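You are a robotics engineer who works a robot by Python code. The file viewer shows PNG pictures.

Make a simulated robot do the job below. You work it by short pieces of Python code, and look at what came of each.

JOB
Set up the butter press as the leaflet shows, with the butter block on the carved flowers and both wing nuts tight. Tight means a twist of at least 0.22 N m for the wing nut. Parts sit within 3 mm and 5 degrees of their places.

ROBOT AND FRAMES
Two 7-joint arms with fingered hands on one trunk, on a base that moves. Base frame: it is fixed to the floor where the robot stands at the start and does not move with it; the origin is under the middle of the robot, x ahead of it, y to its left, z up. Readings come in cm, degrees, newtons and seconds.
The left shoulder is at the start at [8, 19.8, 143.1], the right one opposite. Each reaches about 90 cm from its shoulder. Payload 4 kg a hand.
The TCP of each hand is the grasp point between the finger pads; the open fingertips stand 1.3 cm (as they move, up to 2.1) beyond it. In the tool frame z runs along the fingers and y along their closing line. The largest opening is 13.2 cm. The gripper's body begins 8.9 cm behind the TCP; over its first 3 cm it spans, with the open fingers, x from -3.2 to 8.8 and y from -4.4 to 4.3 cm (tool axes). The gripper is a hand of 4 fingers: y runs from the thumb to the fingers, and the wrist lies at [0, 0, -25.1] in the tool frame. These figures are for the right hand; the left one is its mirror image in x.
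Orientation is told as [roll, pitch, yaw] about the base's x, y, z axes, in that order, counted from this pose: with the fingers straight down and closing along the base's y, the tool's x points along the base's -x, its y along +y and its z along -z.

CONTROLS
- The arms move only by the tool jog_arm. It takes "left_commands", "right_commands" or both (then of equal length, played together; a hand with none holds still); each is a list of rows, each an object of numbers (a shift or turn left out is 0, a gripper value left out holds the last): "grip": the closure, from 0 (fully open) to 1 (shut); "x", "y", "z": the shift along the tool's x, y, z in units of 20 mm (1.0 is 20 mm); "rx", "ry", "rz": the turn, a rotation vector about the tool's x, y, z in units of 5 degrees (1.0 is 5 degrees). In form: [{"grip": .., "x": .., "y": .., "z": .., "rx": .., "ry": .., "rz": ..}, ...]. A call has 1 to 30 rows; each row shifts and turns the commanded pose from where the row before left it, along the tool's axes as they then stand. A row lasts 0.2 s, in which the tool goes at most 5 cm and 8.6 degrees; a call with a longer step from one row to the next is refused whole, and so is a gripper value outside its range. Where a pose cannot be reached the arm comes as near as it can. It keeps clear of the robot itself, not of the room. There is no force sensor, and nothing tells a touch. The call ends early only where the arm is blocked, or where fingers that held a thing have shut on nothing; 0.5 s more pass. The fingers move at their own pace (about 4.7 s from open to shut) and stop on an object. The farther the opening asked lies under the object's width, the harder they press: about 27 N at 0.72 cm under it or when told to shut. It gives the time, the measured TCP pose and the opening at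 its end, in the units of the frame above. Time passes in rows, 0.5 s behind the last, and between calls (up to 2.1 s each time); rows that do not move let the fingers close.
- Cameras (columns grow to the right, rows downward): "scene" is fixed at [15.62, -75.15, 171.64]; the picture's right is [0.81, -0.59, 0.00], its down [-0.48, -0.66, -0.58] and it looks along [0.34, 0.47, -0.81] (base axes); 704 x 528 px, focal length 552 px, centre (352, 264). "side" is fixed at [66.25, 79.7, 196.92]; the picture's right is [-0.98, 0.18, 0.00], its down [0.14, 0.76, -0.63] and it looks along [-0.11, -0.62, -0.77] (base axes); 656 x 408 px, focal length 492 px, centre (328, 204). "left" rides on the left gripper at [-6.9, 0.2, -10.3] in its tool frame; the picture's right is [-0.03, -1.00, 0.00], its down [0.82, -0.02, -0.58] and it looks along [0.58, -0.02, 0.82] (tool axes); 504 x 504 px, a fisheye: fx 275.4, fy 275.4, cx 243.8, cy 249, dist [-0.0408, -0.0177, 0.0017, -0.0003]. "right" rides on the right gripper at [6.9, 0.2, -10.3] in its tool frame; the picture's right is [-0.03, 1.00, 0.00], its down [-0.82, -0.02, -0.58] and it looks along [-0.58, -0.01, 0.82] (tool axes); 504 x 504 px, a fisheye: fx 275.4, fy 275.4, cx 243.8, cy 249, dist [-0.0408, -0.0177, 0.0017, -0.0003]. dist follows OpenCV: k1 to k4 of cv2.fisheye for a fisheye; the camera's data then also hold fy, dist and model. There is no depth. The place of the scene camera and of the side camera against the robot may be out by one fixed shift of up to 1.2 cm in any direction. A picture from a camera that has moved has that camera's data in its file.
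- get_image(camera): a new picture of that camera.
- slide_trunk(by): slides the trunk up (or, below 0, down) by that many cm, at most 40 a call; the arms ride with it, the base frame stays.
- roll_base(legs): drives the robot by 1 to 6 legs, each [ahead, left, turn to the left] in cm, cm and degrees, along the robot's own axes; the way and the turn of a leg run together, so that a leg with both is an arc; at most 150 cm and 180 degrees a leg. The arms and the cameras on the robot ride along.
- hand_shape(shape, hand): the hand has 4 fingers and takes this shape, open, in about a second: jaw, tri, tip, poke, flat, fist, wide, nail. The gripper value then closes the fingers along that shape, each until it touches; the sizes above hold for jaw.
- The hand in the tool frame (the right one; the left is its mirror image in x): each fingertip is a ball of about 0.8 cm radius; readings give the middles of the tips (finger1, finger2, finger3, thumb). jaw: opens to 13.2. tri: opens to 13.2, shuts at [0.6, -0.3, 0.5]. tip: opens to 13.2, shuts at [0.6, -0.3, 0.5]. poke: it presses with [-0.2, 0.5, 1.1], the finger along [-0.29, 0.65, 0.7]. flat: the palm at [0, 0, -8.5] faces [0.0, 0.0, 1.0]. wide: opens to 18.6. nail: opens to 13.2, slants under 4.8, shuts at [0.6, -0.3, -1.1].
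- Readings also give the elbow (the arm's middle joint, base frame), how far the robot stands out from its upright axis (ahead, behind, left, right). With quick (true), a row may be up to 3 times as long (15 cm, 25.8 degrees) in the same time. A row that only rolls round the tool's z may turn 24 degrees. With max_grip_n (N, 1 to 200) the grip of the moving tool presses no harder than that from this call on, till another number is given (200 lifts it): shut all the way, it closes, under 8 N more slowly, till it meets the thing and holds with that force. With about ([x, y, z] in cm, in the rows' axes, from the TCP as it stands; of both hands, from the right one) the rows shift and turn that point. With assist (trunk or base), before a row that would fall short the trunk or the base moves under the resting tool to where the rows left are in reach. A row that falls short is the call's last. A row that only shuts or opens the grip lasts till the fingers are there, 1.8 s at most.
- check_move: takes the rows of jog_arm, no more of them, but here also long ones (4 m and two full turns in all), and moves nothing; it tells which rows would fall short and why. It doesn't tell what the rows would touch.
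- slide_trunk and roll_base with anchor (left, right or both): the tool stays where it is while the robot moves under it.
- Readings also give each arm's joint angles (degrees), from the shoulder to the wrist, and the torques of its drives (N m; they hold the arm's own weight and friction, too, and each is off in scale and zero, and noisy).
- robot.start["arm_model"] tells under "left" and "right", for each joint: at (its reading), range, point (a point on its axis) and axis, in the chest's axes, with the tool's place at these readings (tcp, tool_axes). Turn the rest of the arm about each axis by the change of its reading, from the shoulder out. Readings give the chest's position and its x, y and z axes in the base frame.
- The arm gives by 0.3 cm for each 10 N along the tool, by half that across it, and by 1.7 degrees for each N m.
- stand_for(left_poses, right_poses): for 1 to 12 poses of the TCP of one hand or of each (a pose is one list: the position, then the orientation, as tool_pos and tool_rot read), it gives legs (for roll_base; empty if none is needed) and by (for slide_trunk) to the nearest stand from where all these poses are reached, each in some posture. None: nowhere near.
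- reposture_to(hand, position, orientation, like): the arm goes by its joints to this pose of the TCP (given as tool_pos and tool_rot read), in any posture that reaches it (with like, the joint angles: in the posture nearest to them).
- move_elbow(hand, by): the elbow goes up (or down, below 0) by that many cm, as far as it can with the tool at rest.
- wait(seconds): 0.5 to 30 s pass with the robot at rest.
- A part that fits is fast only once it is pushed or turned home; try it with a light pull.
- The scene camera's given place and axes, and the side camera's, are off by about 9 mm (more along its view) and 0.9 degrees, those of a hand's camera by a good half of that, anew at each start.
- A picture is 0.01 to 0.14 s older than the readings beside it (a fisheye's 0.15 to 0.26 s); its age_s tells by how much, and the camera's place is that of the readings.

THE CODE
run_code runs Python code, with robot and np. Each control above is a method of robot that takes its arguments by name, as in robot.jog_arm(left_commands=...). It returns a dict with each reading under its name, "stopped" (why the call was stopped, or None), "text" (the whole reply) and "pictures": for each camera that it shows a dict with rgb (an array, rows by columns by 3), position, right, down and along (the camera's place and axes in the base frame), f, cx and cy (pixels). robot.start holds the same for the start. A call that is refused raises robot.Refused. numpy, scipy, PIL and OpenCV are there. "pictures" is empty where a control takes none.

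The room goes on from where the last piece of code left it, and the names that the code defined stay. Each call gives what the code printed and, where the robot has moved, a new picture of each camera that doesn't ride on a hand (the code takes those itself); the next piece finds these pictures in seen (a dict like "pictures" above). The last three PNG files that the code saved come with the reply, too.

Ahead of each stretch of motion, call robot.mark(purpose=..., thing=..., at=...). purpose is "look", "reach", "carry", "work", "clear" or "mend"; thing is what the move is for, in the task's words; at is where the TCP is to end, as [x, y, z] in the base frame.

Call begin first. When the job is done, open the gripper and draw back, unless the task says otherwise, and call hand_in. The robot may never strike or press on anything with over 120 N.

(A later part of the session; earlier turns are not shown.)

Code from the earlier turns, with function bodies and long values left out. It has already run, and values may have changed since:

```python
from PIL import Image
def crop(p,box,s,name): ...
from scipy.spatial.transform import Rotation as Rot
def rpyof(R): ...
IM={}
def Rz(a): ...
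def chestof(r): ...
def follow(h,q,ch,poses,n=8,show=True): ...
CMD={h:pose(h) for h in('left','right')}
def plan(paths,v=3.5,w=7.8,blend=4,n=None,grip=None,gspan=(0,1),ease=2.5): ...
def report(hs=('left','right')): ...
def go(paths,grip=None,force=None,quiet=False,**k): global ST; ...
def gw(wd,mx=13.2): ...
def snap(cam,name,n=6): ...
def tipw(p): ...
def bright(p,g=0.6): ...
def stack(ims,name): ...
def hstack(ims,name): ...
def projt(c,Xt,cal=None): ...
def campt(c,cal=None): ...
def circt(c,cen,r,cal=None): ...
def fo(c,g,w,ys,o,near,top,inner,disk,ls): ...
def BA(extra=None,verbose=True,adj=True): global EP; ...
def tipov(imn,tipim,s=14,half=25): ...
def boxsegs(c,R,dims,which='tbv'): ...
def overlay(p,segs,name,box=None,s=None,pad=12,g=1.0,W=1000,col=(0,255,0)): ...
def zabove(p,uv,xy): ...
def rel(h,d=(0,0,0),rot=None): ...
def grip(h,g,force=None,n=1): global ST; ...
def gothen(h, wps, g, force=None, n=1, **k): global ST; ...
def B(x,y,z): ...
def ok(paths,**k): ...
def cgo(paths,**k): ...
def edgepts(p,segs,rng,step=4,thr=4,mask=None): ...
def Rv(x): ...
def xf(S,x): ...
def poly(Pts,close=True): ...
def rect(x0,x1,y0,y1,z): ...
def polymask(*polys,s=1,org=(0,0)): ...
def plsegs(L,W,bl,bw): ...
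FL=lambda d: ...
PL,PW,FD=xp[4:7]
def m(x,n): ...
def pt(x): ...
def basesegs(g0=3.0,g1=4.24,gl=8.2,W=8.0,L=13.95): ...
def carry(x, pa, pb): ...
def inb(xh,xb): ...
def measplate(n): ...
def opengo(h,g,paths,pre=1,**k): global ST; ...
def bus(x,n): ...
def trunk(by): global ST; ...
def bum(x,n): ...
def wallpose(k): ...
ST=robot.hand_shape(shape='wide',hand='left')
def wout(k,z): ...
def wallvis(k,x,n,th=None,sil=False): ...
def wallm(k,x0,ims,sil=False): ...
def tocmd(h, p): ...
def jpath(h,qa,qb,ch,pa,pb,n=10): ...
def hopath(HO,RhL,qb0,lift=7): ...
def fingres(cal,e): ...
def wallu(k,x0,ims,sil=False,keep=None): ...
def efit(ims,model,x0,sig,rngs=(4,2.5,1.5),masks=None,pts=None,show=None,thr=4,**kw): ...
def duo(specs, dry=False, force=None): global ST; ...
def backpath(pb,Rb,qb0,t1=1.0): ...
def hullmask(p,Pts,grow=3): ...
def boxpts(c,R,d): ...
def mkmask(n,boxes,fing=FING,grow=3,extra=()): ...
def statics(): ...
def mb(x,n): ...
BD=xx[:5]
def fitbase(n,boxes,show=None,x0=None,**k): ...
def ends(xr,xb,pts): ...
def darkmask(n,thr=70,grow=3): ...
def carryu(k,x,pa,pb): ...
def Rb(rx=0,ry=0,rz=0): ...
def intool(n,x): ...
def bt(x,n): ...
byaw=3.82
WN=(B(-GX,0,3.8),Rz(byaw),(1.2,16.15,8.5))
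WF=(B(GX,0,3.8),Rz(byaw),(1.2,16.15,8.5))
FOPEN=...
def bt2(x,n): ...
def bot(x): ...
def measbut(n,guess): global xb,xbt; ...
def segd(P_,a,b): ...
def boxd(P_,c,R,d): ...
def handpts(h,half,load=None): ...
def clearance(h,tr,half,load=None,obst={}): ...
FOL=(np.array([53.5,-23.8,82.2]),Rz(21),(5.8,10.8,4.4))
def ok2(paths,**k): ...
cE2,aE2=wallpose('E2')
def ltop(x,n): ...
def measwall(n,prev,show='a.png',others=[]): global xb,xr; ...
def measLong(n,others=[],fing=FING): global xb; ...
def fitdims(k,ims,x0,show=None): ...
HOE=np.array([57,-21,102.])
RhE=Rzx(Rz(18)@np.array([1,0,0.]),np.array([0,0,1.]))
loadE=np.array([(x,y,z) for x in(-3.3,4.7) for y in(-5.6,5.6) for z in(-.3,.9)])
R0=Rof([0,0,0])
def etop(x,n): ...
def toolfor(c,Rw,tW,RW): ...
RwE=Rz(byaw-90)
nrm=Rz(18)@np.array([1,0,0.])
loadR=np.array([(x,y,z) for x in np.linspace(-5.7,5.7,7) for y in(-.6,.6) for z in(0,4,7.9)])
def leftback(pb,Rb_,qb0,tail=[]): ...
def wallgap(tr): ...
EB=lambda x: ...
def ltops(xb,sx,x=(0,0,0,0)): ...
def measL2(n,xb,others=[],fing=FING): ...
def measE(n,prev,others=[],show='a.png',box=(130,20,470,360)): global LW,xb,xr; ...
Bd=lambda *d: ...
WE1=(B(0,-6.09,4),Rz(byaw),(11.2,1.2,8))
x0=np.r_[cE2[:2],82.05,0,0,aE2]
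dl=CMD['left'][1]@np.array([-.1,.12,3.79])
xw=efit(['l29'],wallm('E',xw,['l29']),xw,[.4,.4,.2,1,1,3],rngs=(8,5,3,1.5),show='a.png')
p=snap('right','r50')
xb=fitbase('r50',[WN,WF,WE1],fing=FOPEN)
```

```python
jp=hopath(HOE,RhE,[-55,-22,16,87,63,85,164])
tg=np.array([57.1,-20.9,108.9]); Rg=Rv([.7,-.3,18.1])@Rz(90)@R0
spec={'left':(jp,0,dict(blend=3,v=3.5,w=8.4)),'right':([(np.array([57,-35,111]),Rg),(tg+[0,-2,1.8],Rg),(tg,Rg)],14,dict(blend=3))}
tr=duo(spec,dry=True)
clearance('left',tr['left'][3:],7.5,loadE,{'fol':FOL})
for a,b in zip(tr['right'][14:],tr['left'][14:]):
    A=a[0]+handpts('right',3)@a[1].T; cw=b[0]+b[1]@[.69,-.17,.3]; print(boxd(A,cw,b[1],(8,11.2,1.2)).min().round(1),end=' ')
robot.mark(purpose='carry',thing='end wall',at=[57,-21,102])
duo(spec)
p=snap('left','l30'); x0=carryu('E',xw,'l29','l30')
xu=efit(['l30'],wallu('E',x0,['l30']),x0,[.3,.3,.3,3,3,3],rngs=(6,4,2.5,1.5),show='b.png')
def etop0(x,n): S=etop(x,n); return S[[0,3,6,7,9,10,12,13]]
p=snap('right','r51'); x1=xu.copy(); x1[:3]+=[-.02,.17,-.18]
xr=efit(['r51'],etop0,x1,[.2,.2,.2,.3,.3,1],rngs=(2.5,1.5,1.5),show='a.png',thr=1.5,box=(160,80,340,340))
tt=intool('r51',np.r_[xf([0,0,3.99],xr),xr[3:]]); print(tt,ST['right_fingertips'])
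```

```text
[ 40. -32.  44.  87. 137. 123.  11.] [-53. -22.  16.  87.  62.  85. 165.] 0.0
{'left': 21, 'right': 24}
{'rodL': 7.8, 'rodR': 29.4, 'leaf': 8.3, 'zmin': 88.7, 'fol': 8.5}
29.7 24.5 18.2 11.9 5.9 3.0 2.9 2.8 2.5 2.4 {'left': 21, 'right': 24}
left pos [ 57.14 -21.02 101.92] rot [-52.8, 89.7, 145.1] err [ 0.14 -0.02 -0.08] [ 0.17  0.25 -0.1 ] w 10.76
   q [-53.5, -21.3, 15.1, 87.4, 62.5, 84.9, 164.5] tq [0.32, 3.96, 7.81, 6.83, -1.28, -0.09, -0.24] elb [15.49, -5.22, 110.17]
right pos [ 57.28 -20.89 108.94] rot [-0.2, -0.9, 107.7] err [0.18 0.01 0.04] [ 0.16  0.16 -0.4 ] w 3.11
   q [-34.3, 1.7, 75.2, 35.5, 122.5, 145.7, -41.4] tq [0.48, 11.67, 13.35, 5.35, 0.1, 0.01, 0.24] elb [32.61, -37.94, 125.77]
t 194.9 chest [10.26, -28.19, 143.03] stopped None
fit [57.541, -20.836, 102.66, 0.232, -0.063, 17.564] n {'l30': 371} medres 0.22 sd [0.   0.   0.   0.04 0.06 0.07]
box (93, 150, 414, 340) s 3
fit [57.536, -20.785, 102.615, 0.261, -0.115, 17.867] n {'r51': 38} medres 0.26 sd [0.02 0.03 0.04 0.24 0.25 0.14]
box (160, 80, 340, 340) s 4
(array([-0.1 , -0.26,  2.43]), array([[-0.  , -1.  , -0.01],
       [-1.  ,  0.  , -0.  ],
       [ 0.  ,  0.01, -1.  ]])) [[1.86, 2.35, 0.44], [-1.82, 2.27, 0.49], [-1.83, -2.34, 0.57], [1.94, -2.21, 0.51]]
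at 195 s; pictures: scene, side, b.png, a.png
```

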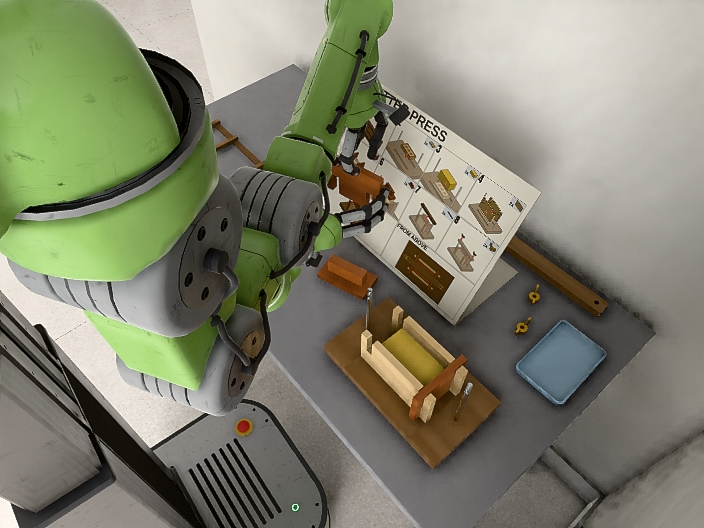

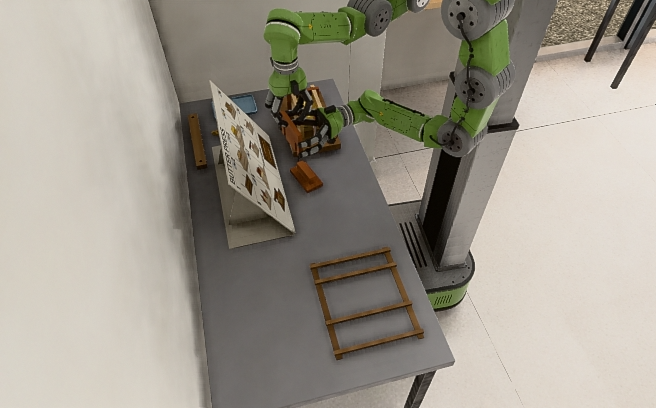

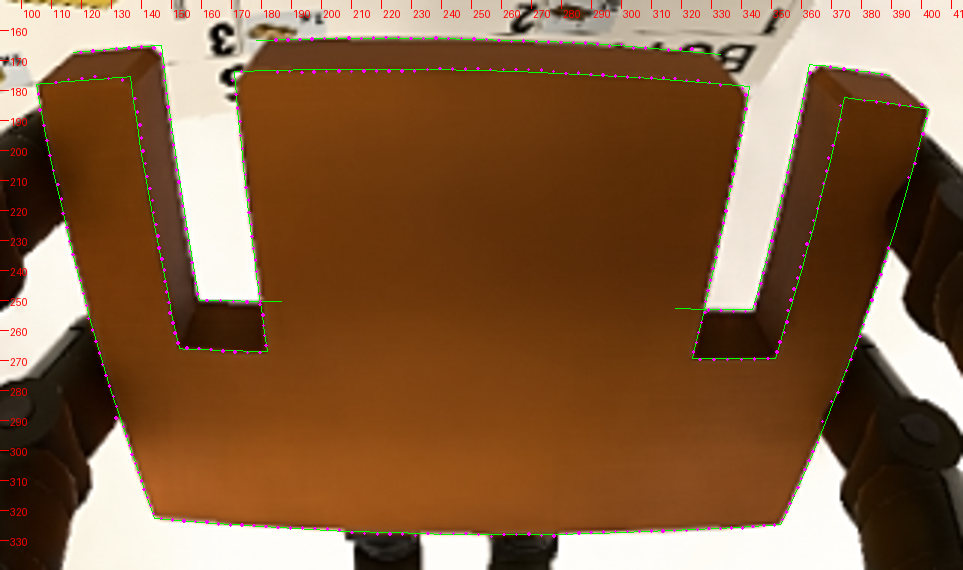

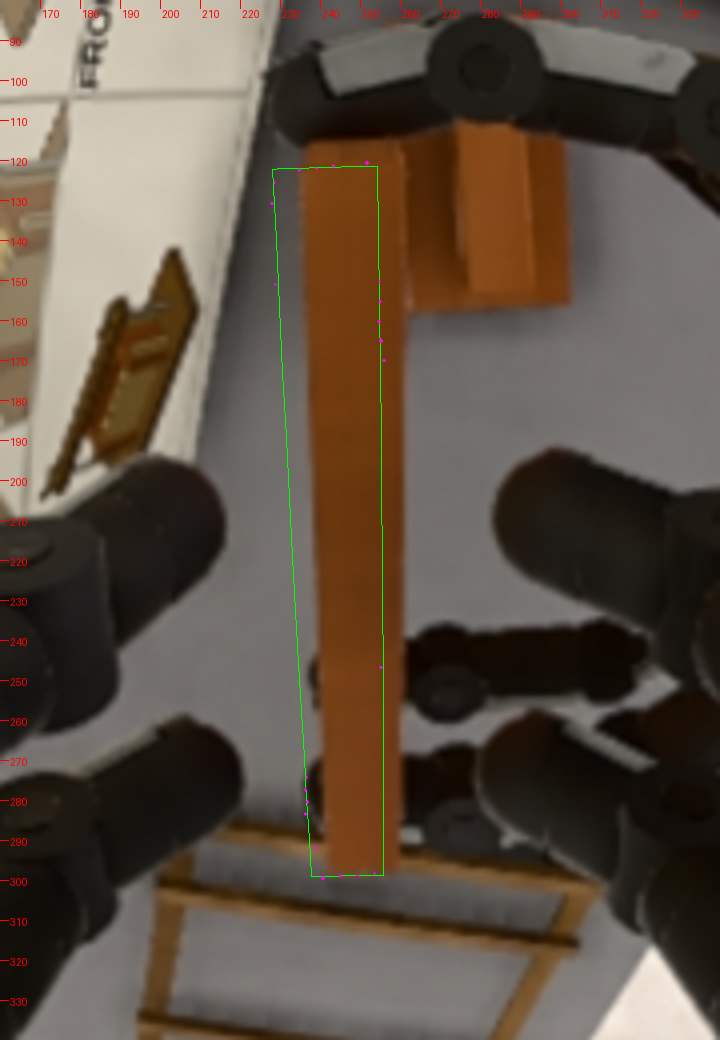

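```python
x1=xr.copy(); x1[:3]-=nrm*.29
xr=efit(['r51'],etop0,x1,[.2,.2,.2,.3,.3,1],rngs=(2.5,1.5,1.5),show='b.png',thr=1.5,box=(160,80,340,340))
tt=intool('r51',np.r_[xf([0,0,3.99],xr),xr[3:]]); print(tt)
assert abs(tt[0][1])<.15 and abs(tt[0][2]-2.4)<.2 and abs(tt[0][0])<.25
robot.mark(purpose='reach',thing='end wall',at=[57.3,-20.9,106.5])
d=CMD['right'][1]@(tt[0]+[0,0,.08])
gothen('right',[rel('right',d)],1.0,force=22,v=1.2)
report(['left'])
p=snap('right','r52'); xr=efit(['r52'],etop0,xr,[.2,.2,.2,.3,.3,1],rngs=(4,2.5,1.5,1.5),show='a.png',thr=1.5,box=(150,60,350,380))
print(intool('r52',np.r_[xf([0,0,3.99],xr),xr[3:]]))
```

```text
fit [57.273, -20.904, 102.613, 0.368, -0.16, 17.545] n {'r51': 112} medres 0.23 sd [0.02 0.02 0.03 0.22 0.25 0.06]
box (160, 80, 340, 340) s 4
(array([-0.06,  0.03,  2.43]), array([[ 0.  , -1.  , -0.01],
       [-1.  , -0.  , -0.  ],
       [ 0.  ,  0.01, -1.  ]]))
right pos [ 57.24 -20.69 106.28] rot [-0.2, -0.9, 107.8] err [ 0.19  0.13 -0.11] [ 0.16  0.16 -0.3 ] w 1.0
   q [-34.3, 1.2, 70.3, 38.8, 125.6, 141.6, -38.2] tq [0.06, 12.73, 13.58, 5.44, 0.17, 0.16, 0.19] elb [32.4, -38.17, 124.16]
t 198.0 chest [10.26, -28.17, 143.03] stopped None
   tips [[1.8, 1.1, 0.46], [-1.72, 1.1, 0.42], [-1.84, -1.15, 0.37], [1.94, -1.12, 0.37]]
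left pos [ 57.14 -21.01 101.95] rot [-64.7, 89.8, 133.3] err [ 0.14 -0.01 -0.05] [ 0.15  0.14 -0.  ] w 10.76
   q [-53.5, -21.3, 15.1, 87.4, 62.5, 84.8, 164.5] tq [0.64, 3.75, 7.56, 6.55, -1.02, -0.17, -0.11] elb [15.49, -5.22, 110.17]
t 198.0 chest [10.26, -28.17, 143.03] stopped None
fit [57.41, -20.864, 102.503, 0.552, -0.157, 17.463] n {'r52': 136} medres 0.21 sd [0.02 0.02 0.02 0.19 0.25 0.05]
box (150, 60, 350, 380) s 3
(array([ 0.12, -0.01, -0.31]), array([[ 0.01, -1.  , -0.01],
       [-1.  , -0.01, -0.  ],
       [ 0.  ,  0.01, -1.  ]]))
at 198 s; pictures: scene, side, b.png, a.png
```

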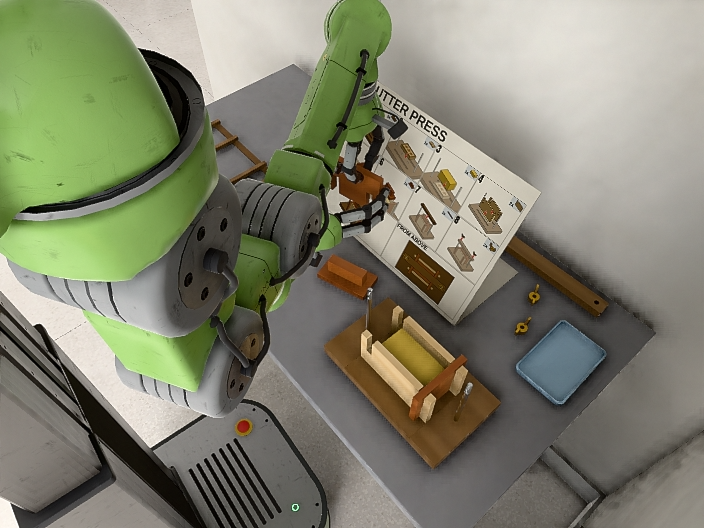

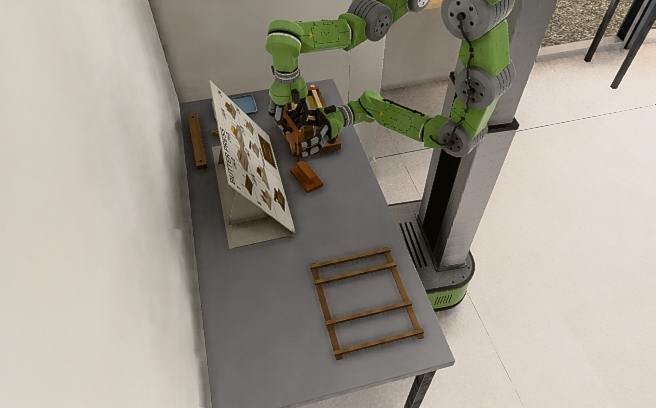

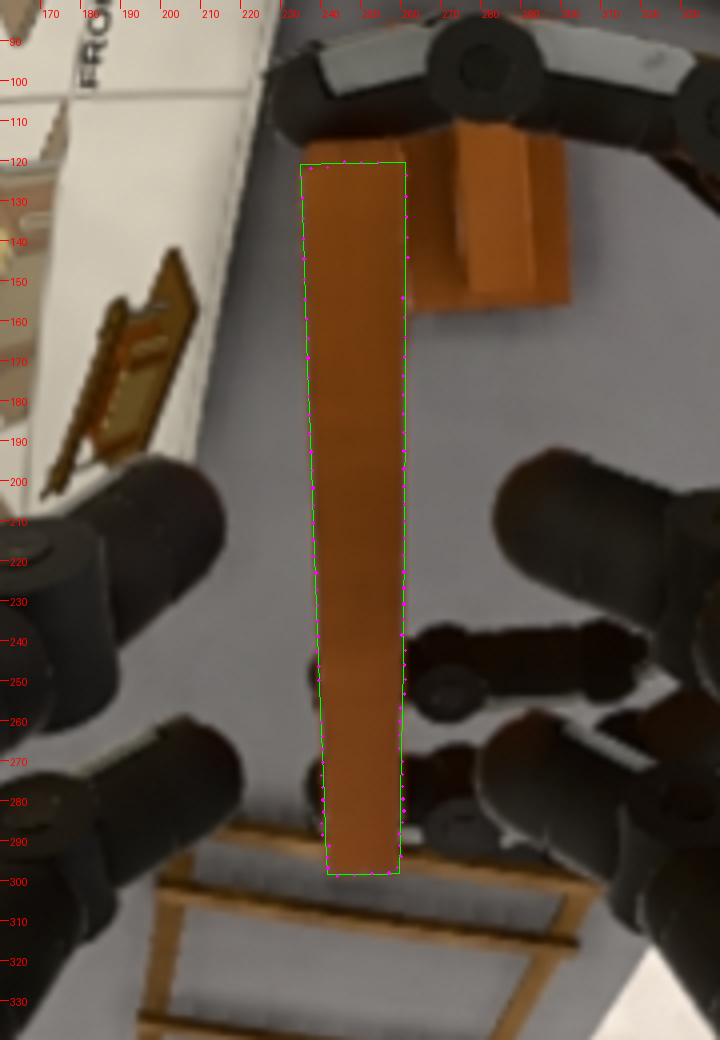

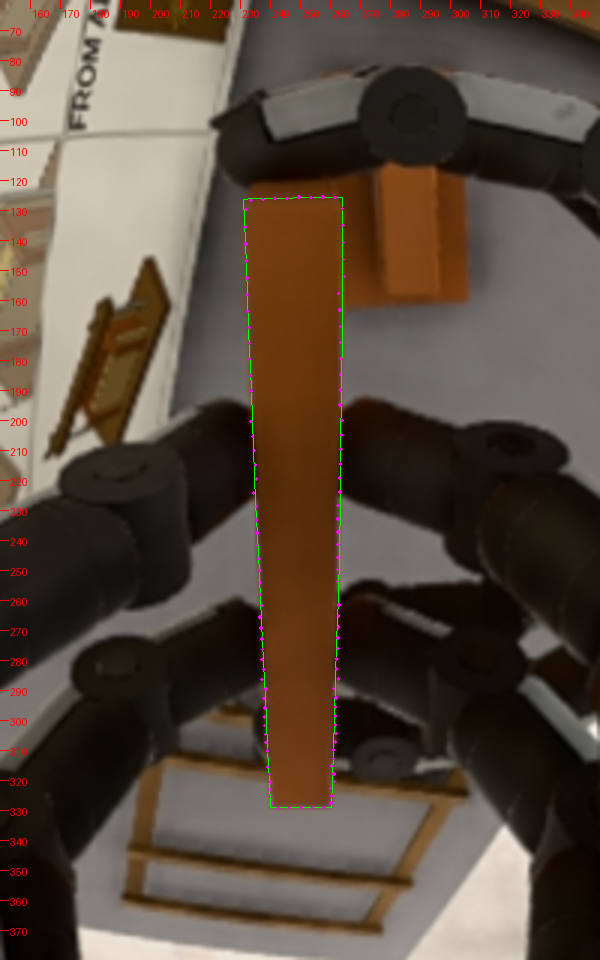

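```python
robot.mark(purpose='clear',thing='end wall',at=[46,-3,102])
grip('left',gw(14.2,18.6))
report(['right'])
p=snap('left','l31'); xu3=efit(['l31'],wallu('E',xu,['l31']),xu,[.3,.3,.3,3,3,3],rngs=(5,4,2.5,1.5))
p=snap('right','r53'); xr=efit(['r53'],etop,np.r_[xr[:3],xu3[3:]],[.2,.2,.2,.6,.6,1],rngs=(4,3,2,1.5),show='a.png',thr=1.5,box=(150,60,350,380))
tW,RW=intool('r53',xr); print(tW,np.degrees(Rot.from_matrix(RW@(Rz(90)@R0)).as_rotvec()),ST['right_fingertips'])
hov=toolfor(B(-.12,6.09,8.05+.9+3.99),Rb(0,0,.4)@RwE,tW,RW); print(hov[0],rpyof(hov[1]))
wr=[(np.array([60.8,-28,106.4]),Rz(105)@R0),(np.array([57.5,-41.5,106.3]),Rz(50)@R0),(hov[0]+[0.3,0,6.3],hov[1]),hov]
wl=[rel('left',-nrm*5),(np.array([49,-13,102.]),Rz(6)@RhE),(np.array([45,-3,102.]),Rz(20)@RhE)]
follow('left',np.array(ST['left_joint angles']),chestof(ST),wl,n=3); follow('right',np.array(ST['right_joint angles']),chestof(ST),wr,n=3);
spec={'right':(wr,3,dict(blend=3,v=3)),'left':(wl,0,dict(blend=2,v=3,w=8.4))}
tr=duo(spec,dry=True)
clearance('right',tr['right'],1.5,loadR,{'WN':WN,'WF':WF}); clearance('left',tr['left'],8.5,None,{'fol':FOL}); wallgap(tr)
```

```text
left pos [ 57.14 -21.   101.93] rot [-53.0, 89.8, 145.0] err [ 0.14  0.   -0.07] [ 0.11  0.16 -0.  ] w 13.75
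   q [-53.4, -21.3, 15.1, 87.4, 62.5, 84.8, 164.5] tq [-0.33, 3.74, 7.86, 6.93, -1.13, -0.1, -0.26] elb [15.49, -5.22, 110.17]
t 199.7 chest [10.26, -28.17, 143.03] stopped None
   tips [[-1.8, 7.84, 0.28], [1.8, 7.85, 0.31], [1.81, -7.88, 0.18], [-1.87, -7.99, 0.29]]
right pos [ 57.24 -20.68 106.31] rot [-0.2, -1.0, 107.7] err [ 0.19  0.14 -0.08] [ 0.25  0.19 -0.4 ] w 1.0
   q [-34.3, 1.2, 70.4, 38.8, 125.7, 141.7, -38.2] tq [0.19, 12.42, 13.34, 5.45, 0.03, 0.07, 0.17] elb [32.44, -38.28, 124.25]
t 199.7 chest [10.26, -28.17, 143.03] stopped None
fit [57.533, -20.811, 102.729, 0.392, -0.292, 17.39] n {'l31': 367} medres 0.2 sd [0.   0.   0.   0.04 0.06 0.07]
fit [57.372, -20.721, 102.469, 0.41, -0.33, 17.217] n {'r53': 168} medres 0.17 sd [0.01 0.01 0.01 0.07 0.11 0.05]
box (150, 60, 350, 380) s 3
[ 0.02 -0.01  3.76] [0.02 0.56 0.54] [[1.8, 1.1, 0.46], [-1.72, 1.1, 0.42], [-1.84, -1.15, 0.37], [1.94, -1.12, 0.37]]
[ 48.64 -41.87  99.44] [ 0.02 -0.56  4.76]
left [ 52.24 -22.55 102.  ] [162.  90.   0.] q [-65. -23.  15.  88.  58. 100. 159.] err 0.0 0.0 elbow [ 16.  -4. 110.]
left [ 49. -13. 102.] [156.  90.   0.] q [-62. -35.  15.  97.  57. 104. 160.] err 0.0 0.0 elbow [ 12.   2. 112.]
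left [ 45.  -3. 102.] [142.  90.   0.] q [-55. -42.  14. 102.  53. 113. 159.] err 0.0 0.0 elbow [  9.   5. 114.]
right [ 60.8 -28.  106.4] [  0.   0. 105.] q [-25.   0.  72.  37. 125. 141. -45.] err 0.0 0.0 elbow [ 34. -41. 125.]
right [ 57.5 -41.5 106.3] [ 0.  0. 50.] q [ -9. -19.  79.  55. 116. 153. -15.] err 0.0 0.0 elbow [ 29. -46. 122.]
right [ 48.94 -41.87 105.74] [ 0. -1.  5.] q [-11. -40.  79.  79. 106. 164.  22.] err 0.0 0.0 elbow [ 21. -47. 119.]
right [ 48.64 -41.87  99.44] [ 0. -1.  5.] q [-11. -32.  57.  89. 117. 151.  33.] err 0.0 0.0 elbow [ 20. -47. 115.]
{'right': 23, 'left': 11}
{'rodL': 3.9, 'rodR': 13.0, 'leaf': 9.1, 'zmin': 91.5, 'WN': 0.7, 'WF': 0.8}
{'rodL': 7.4, 'rodR': 28.2, 'leaf': 10.8, 'zmin': 92.8, 'fol': 8.6}
1.3 1.9 3.4 3.2 3.4 4.0 7.8 12.3 16.8 20.3 22.8 24.7 26.8 28.5
at 200 s; pictures: scene, side, a.png
```

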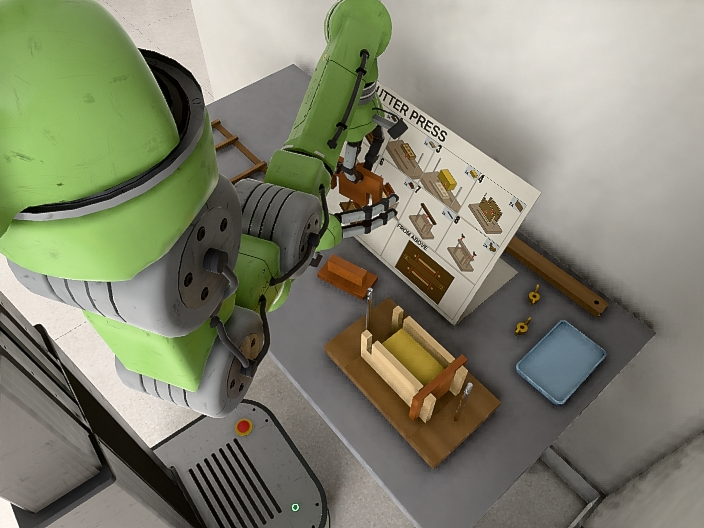

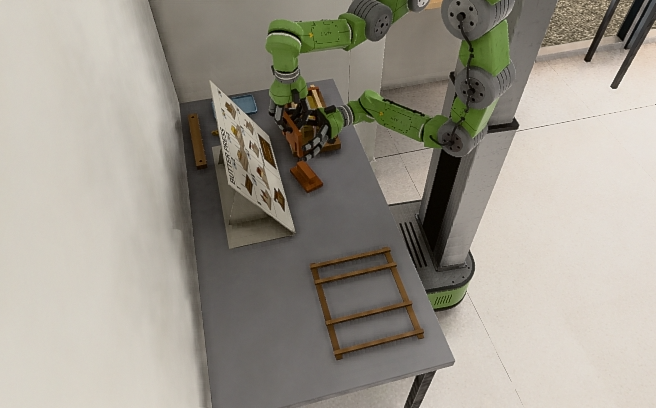

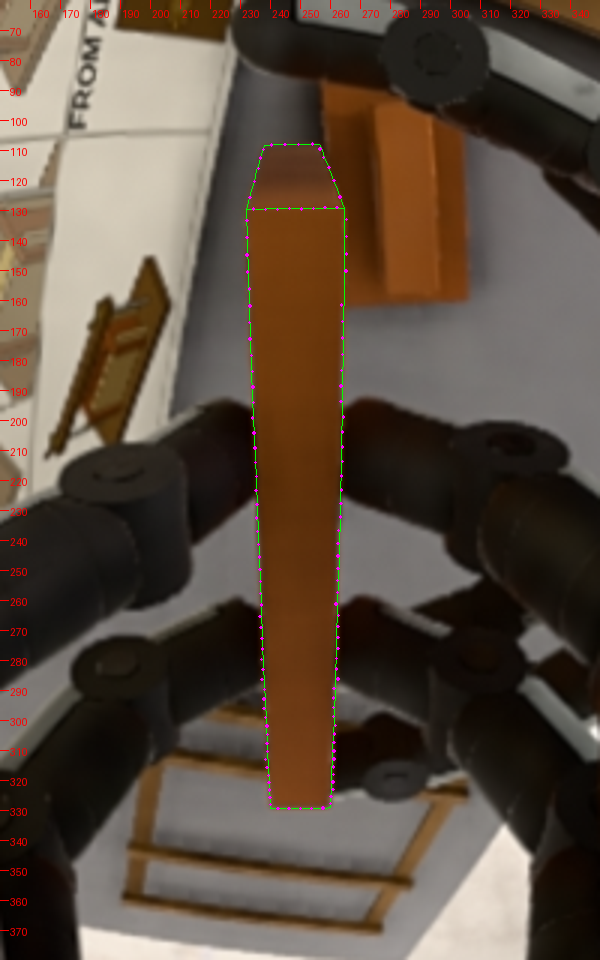

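```python
wr=[(np.array([60.8,-28,106.4]),Rz(105)@R0),(np.array([57.5,-42,105.8]),Rz(45)@R0),(hov[0]+[0.3,-.2,4.5],hov[1]),hov]
spec['right']=(wr,3,dict(blend=3,v=3)); tr=duo(spec,dry=True)
gap=min((boxd(np.linspace(B(0,11,0),B(0,11,13.7),30),a[0]+a[1]@tW,a[1]@RW,(1.2,11.2,8)).min()-.4) for a in tr['right']); print(gap); assert gap>2.5
robot.mark(purpose='carry',thing='end wall',at=[48.8,-41.9,90.5])
duo(spec)
measE('r54','r53',[WE1],box=(50,30,370,360))
```

```text
{'right': 22, 'left': 11}
3.9090425955277337
{'right': 22, 'left': 11}
right pos [ 48.77 -41.93  99.51] rot [0.1, -0.7, 4.7] err [ 0.13 -0.06  0.07] [ 0.09 -0.14 -0.06] w 1.0
   q [-11.2, -38.1, 67.9, 81.0, 124.3, 142.3, 40.9] tq [0.13, 4.1, 11.28, 5.68, 0.05, 0.1, 0.2] elb [19.0, -47.63, 117.01]
left pos [ 45.11  -2.98 101.99] rot [-151.4, 89.8, 66.8] err [ 0.11  0.02 -0.01] [ 0.18 -0.08  0.2 ] w 13.75
   q [-53.8, -41.1, 12.8, 102.3, 53.7, 112.0, 159.3] tq [0.13, -1.65, 4.61, 6.24, -1.18, -0.24, -0.18] elb [8.69, 4.42, 114.02]
t 205.3 chest [10.12, -28.18, 143.02] stopped None
fit [48.866, -41.837, 95.558, 0.097, -0.039, -85.841] n {'r54': 165} medres 0.1 sd [0.01 0.01 0.01 0.07 0.12 0.04]
in tool [ 0.01 -0.02  3.76] [0.13 0.66 0.57]
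fit [49.339, -47.954, 82.664, 0.006, -0.031, 4.008] n {'r54': 105} medres 0.11 sd [0.01 0.01 0.02 0.1  0.09 0.05]
[[-3.67  6.12  8.9 ]
 [ 3.6   6.14  8.91]
 [-3.68  6.13 16.88]
 [ 3.59  6.15 16.89]]
fit [-0.002, 0.034, -0.159, 0.051] n {'r54': 56} medres 0.12 sd [0.03 0.02 0.22 0.1 ]
wall -1 top x at y=-6,+6 [np.float64(-3.655), np.float64(-3.666)] y 0.034
fit [-0.008, -0.029, -1.122, 0.228] n {'r54': 16} medres 0.49 sd [0.03 0.04 0.25 0.22]
wall 1 top x at y=-6,+6 [np.float64(3.485), np.float64(3.437)] y -0.029
box (50, 30, 370, 360) s 3.2
at 205 s; pictures: scene, side, a.png
```

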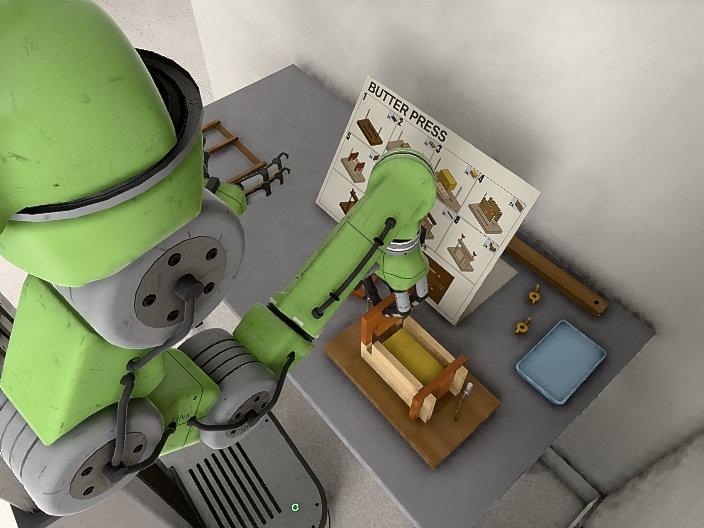

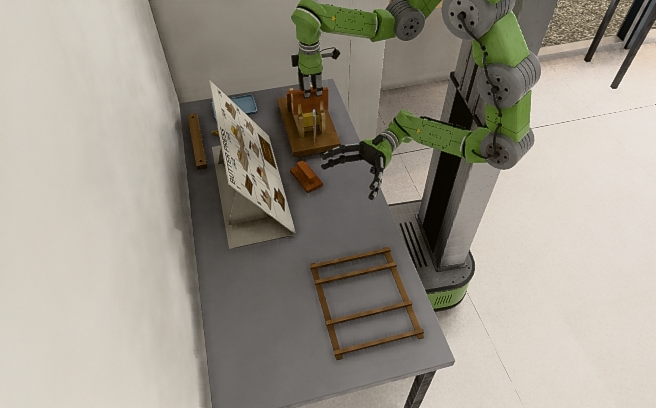

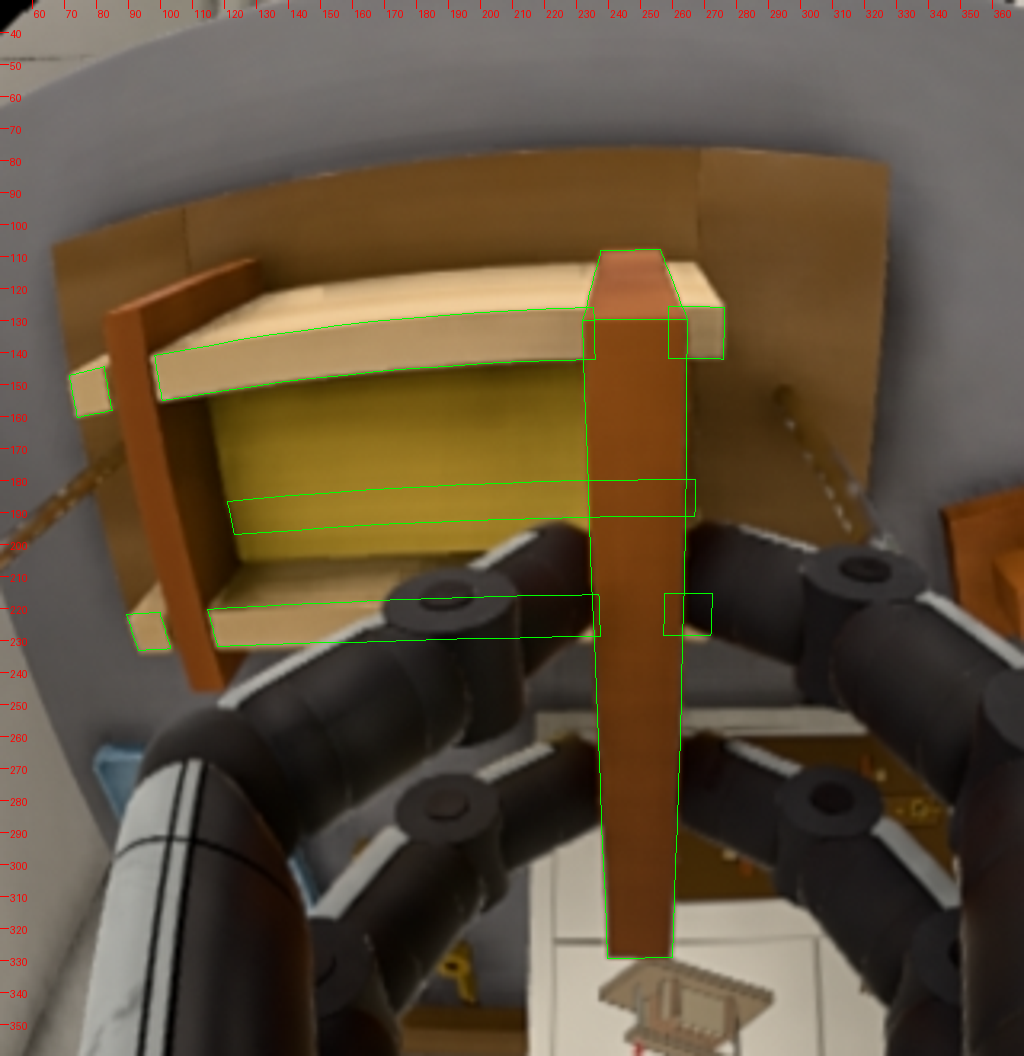

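```python
go({'right':[rel('right',Bd(.01,-.06,-4.35))]},v=.8,blend=.3)
measE('r55','r54',[WE1],box=(30,30,370,360))
```

```text
8 rows
right pos [ 48.92 -41.89  95.11] rot [0.1, -0.7, 4.7] err [0.27 0.03 0.02] [ 0.09 -0.14 -0.06] w 1.0
   q [-11.2, -34.1, 57.9, 82.2, 130.9, 133.1, 47.5] tq [-0.22, 4.17, 10.56, 5.7, 0.05, 0.01, 0.31] elb [18.69, -48.0, 115.44]
t 207.2 chest [10.13, -28.18, 143.02] stopped None
fit [48.976, -41.852, 91.212, 0.0, 0.03, -85.702] n {'r55': 169} medres 0.11 sd [0.01 0.01 0.01 0.07 0.1  0.05]
in tool [ 0.02 -0.02  3.75] [0.13 0.65 0.51]
fit [49.442, -47.935, 82.56, 0.012, -0.004, 4.112] n {'r55': 108} medres 0.1 sd [0.01 0.02 0.03 0.09 0.09 0.04]
[[-3.66  6.09  4.66]
 [ 3.61  6.12  4.66]
 [-3.66  6.09 12.64]
 [ 3.61  6.11 12.64]]
fit [-0.003, 0.018, -0.122, 0.041] n {'r55': 65} medres 0.13 sd [0.03 0.01 0.22 0.08]
wall -1 top x at y=-6,+6 [np.float64(-3.652), np.float64(-3.661)] y 0.018
fit [-0.004, 0.004, -0.264, 0.032] n {'r55': 14} medres 0.2 sd [0.03 0.03 0.25 0.16]
wall 1 top x at y=-6,+6 [np.float64(3.595), np.float64(3.589)] y 0.004
box (30, 30, 370, 360) s 3.2
at 207 s; pictures: scene, side, a.png
```

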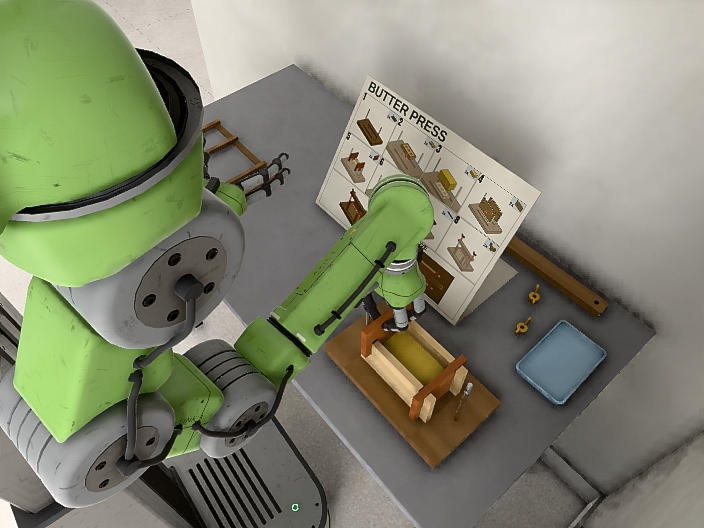

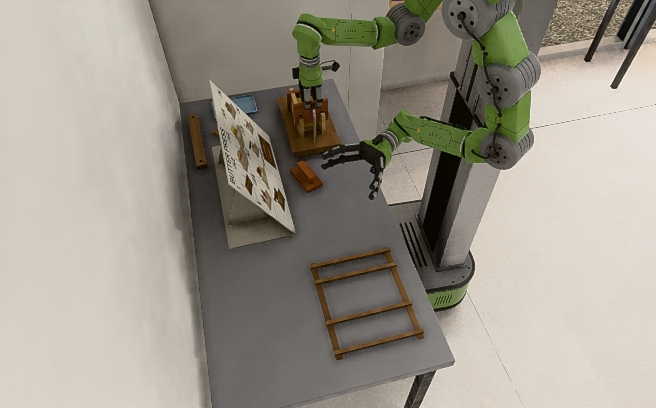

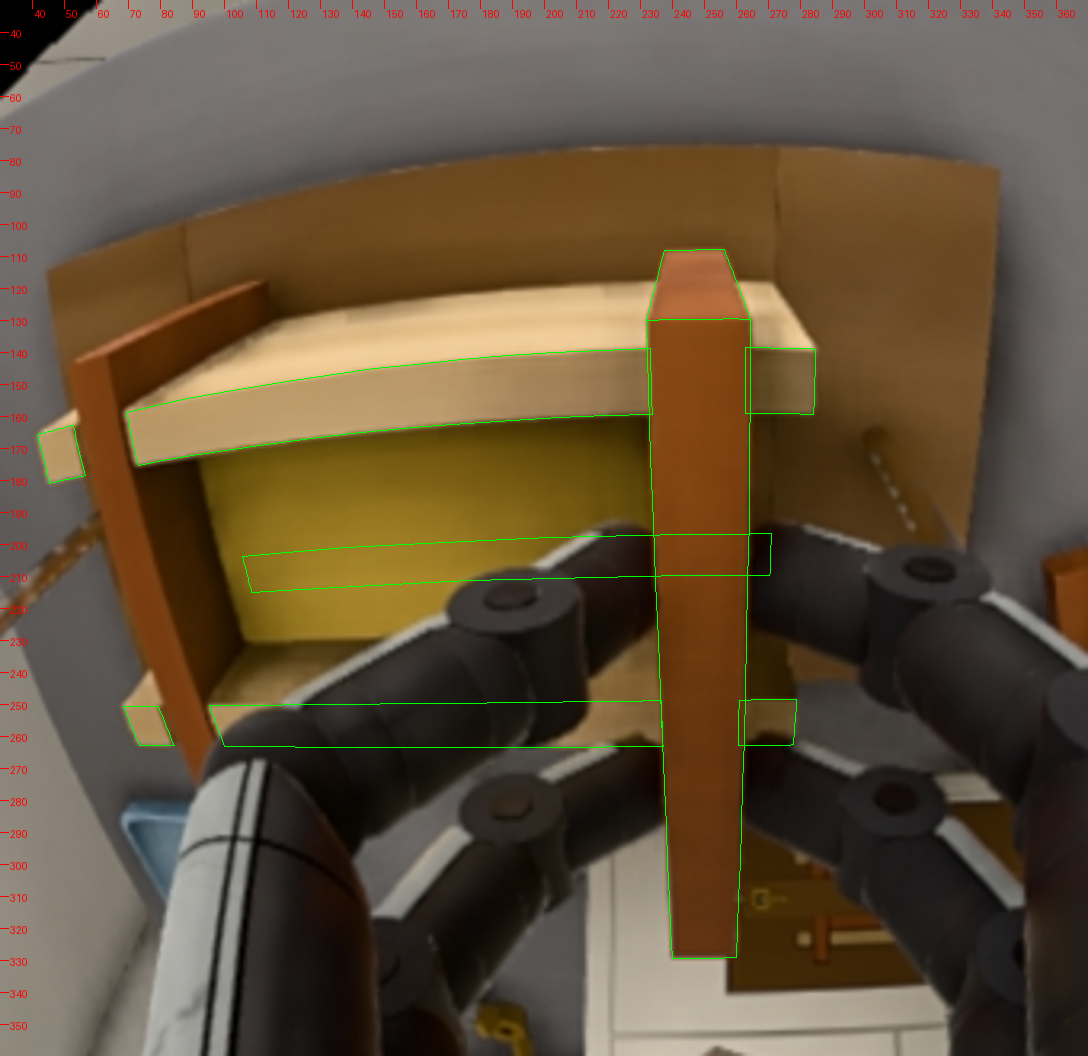

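```python
go({'right':[rel('right',Bd(0,-.02,-4.55))]},v=.45,blend=.1)
print(ST['right_fingertips'])
measE('r56','r55',[WE1],box=(0,30,370,380))
```

```text
13 rows
right pos [ 48.71 -41.88  90.53] rot [0.1, -0.7, 4.7] err [ 0.06  0.06 -0.01] [ 0.09 -0.14 -0.06] w 1.0
   q [-11.1, -30.4, 49.4, 81.1, 137.1, 123.4, 53.6] tq [-0.28, 3.49, 9.87, 5.42, 0.18, 0.05, 0.23] elb [18.36, -47.83, 113.9]
t 209.9 chest [10.11, -28.18, 143.03] stopped None
[[1.8, 1.1, 0.46], [-1.72, 1.1, 0.42], [-1.84, -1.15, 0.37], [1.94, -1.12, 0.37]]
fit [48.887, -41.844, 86.772, 0.003, -0.129, -85.997] n {'r56': 163} medres 0.12 sd [0.01 0.01 0.01 0.07 0.1  0.05]
in tool [ 0.02 -0.03  3.74] [0.21 0.71 0.66]
fit [49.247, -47.838, 82.642, 0.013, -0.008, 3.951] n {'r56': 127} medres 0.1 sd [0.   0.02 0.02 0.1  0.1  0.03]
[[-3.58  5.99  0.14]
 [ 3.69  6.    0.14]
 [-3.58  6.01  8.12]
 [ 3.69  6.02  8.12]]
fit [-0.002, -0.056, 0.103, -0.099] n {'r56': 78} medres 0.17 sd [0.03 0.01 0.21 0.08]
wall -1 top x at y=-6,+6 [np.float64(-3.632), np.float64(-3.611)] y -0.056
fit [0.002, -0.054, -0.022, -0.103] n {'r56': 20} medres 0.19 sd [0.03 0.02 0.25 0.16]
wall 1 top x at y=-6,+6 [np.float64(3.623), np.float64(3.644)] y -0.054
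box (0, 30, 370, 380) s 3.2
at 210 s; pictures: scene, side, a.png
```

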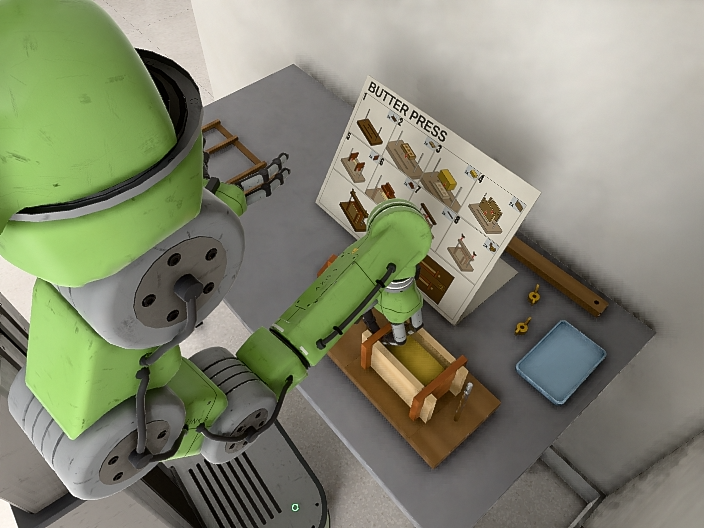

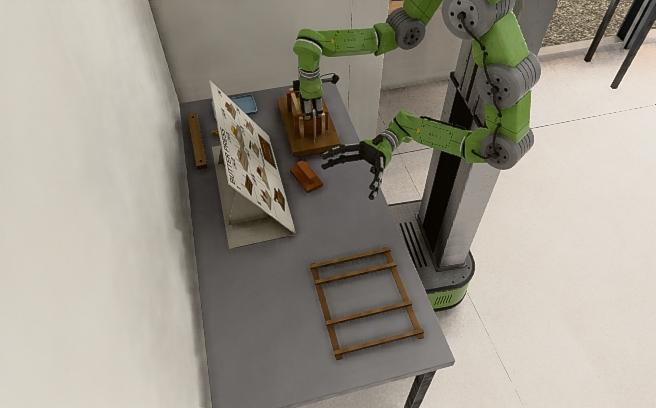

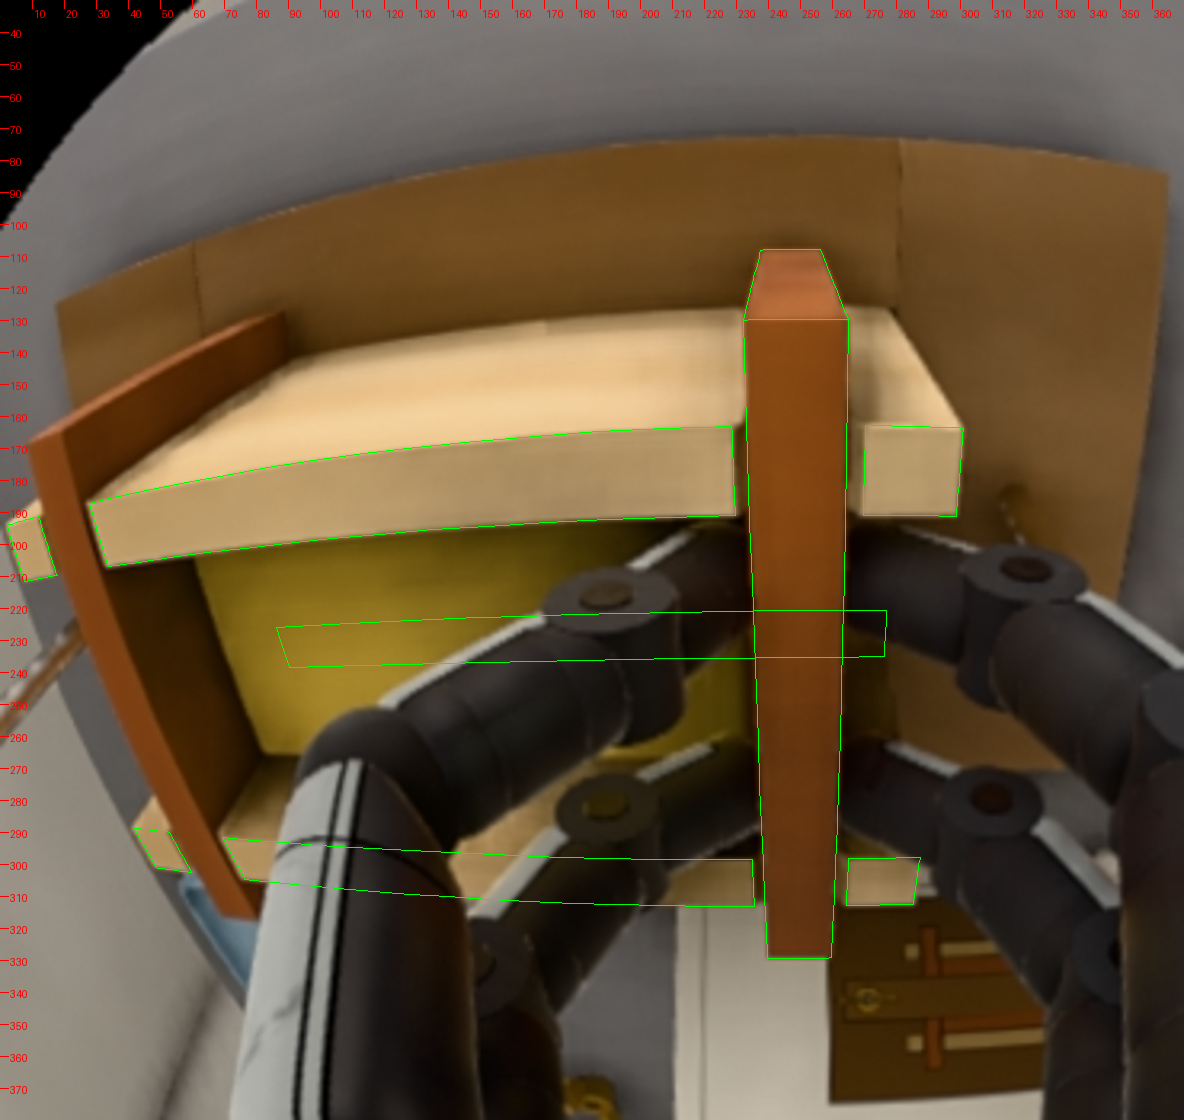

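```python
WE2=(B(0,6.09,4),Rz(byaw),(11.2,1.2,8))
gothen('right',[rel('right',Bd(-.02,.08,-.13))],gw(2.7),v=.2)
robot.mark(purpose='reach',thing='follower',at=[53.5,-23.75,83.3])
RF=Rz(111)@R0; pF=np.array([53.35,-23.75,87.3])
wr=[rel('right',(0,0,11.5)),(np.array([54,-28,101.]),Rz(80)@R0),(pF+[0,0,5],RF),(pF,RF)]
kw=dict(blend=2.5,v=3,w=8.4,grip={'right':gw(4.6)},gspan=(.35,1))
rows,traj=plan({'right':wr},**kw); clearance('right',traj['right'][5:],4.0)
cgo({'right':wr},**kw)
p=snap('right','r57'); Image.fromarray(p['rgb']).resize((1008,1008),Image.LANCZOS).save('a.png'); print(FOL)
```

```text
right pos [ 48.91 -41.73  90.31] rot [0.1, -0.7, 4.7] err [ 0.28  0.14 -0.1 ] [ 0.09 -0.14 -0.06] w 2.82
   q [-11.4, -30.3, 49.0, 81.1, 137.5, 122.9, 54.2] tq [0.16, 4.2, 10.61, 5.49, 0.01, 0.04, 0.17] elb [18.5, -47.8, 113.85]
t 211.6 chest [10.1, -28.16, 143.02] stopped None
   tips [[1.77, 2.14, 0.46], [-1.78, 2.1, 0.45], [-1.84, -2.14, 0.43], [1.85, -2.11, 0.5]]
{'rodL': 4.4, 'rodR': 14.6, 'leaf': 5.8, 'zmin': 86.0}
21 rows
right pos [ 53.59 -23.6   87.16] rot [0.1, -0.1, 110.8] err [ 0.24  0.15 -0.14] [ 0.06  0.13 -0.2 ] w 4.48
   q [-34.4, -6.0, 50.9, 43.3, 146.0, 107.0, -20.4] tq [0.06, 9.77, 12.46, 5.68, 0.1, -0.03, 0.18] elb [28.45, -41.2, 117.1]
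t 216.2 chest [10.23, -28.24, 143.08] stopped None
(array([ 53.5, -23.8,  82.2]), array([[ 0.93, -0.36,  0.  ],
       [ 0.36,  0.93,  0.  ],
       [ 0.  ,  0.  ,  1.  ]]), (5.8, 10.8, 4.4))
at 216 s; pictures: scene, side, a.png
```

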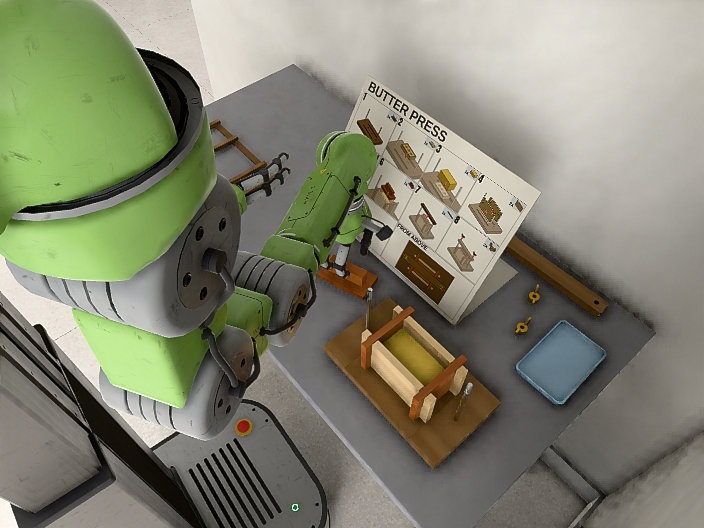

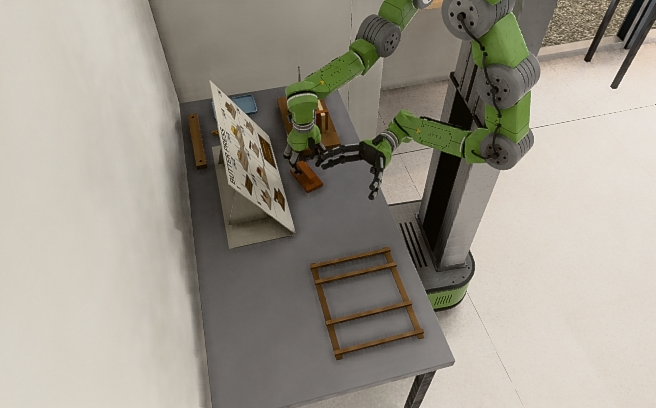

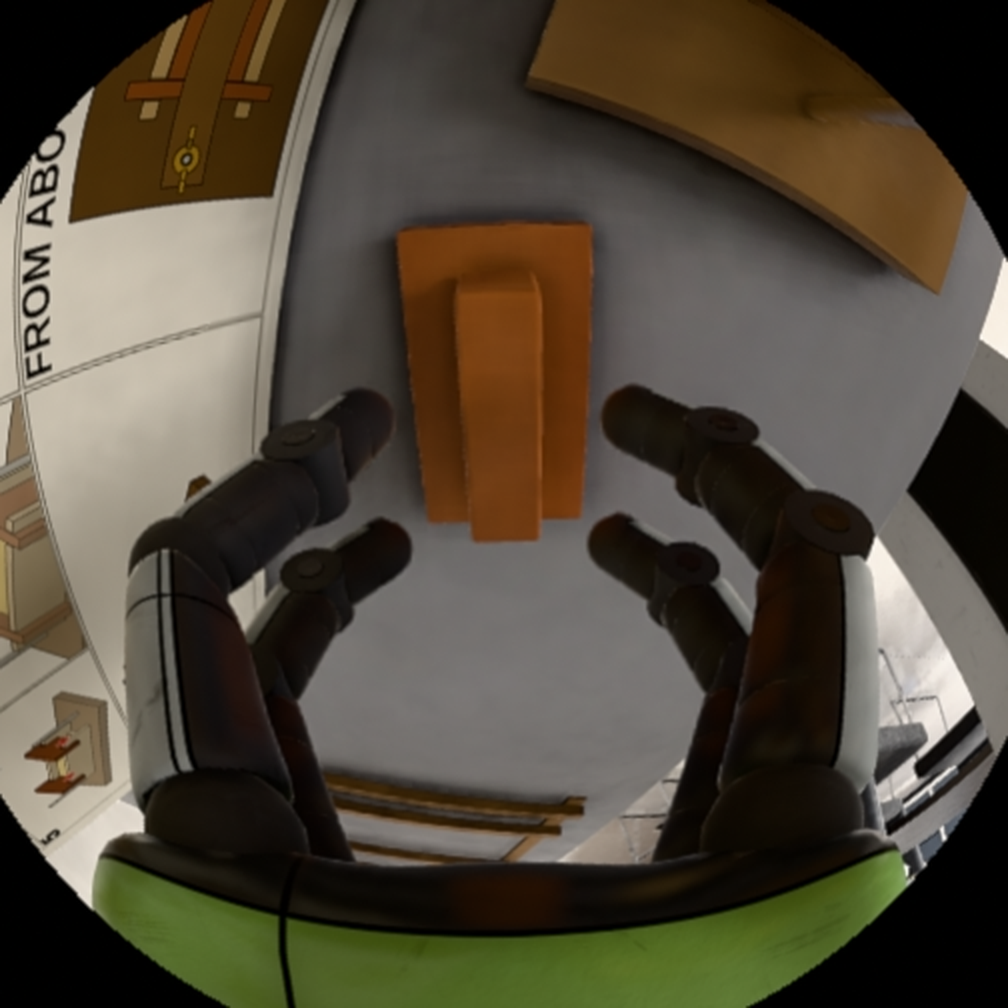

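```python
def folsegs(W,L,T,hw,hl,hh):
    S=rect(-W/2,W/2,-L/2,L/2,T)+rect(-hw/2,hw/2,-hl/2,hl/2,T+hh)
    return np.array(S)
def folm(x,n):
    D=x[6:] if len(x)>6 else FD
    return xf(folsegs(*D),x)
x0=np.r_[53.5,-23.75,79.95,0,0,21,5.8,10.8,1.45,2.2,8,2.9]
xF=efit(['r57'],folm,x0,[.3,.3,.08,.1,.1,2,.2,.2,.08,.2,.3,.2],rngs=(6,4,2.5,1.5),show='a.png',thr=2)
print(intool('r57',xF)); crop(bright(IM['r57'],1.6),(185,100,310,285),6,'b.png');
```

```text
fit [53.512, -23.822, 79.915, -0.01, -0.148, 21.651, 5.694, 10.611, 1.415, 2.183, 7.813, 2.887] n {'r57': 187} medres 0.18 sd [0.01 0.03 0.06 0.08 0.06 0.06 0.03 0.06 0.06 0.01 0.05 0.03]
box (186, 100, 308, 283) s 6
(array([0.26, 0.09, 7.23]), array([[-0.01, -1.  , -0.  ],
       [-1.  ,  0.01,  0.  ],
       [-0.  ,  0.  , -1.  ]]))
at 216 s; pictures: a.png, b.png
```

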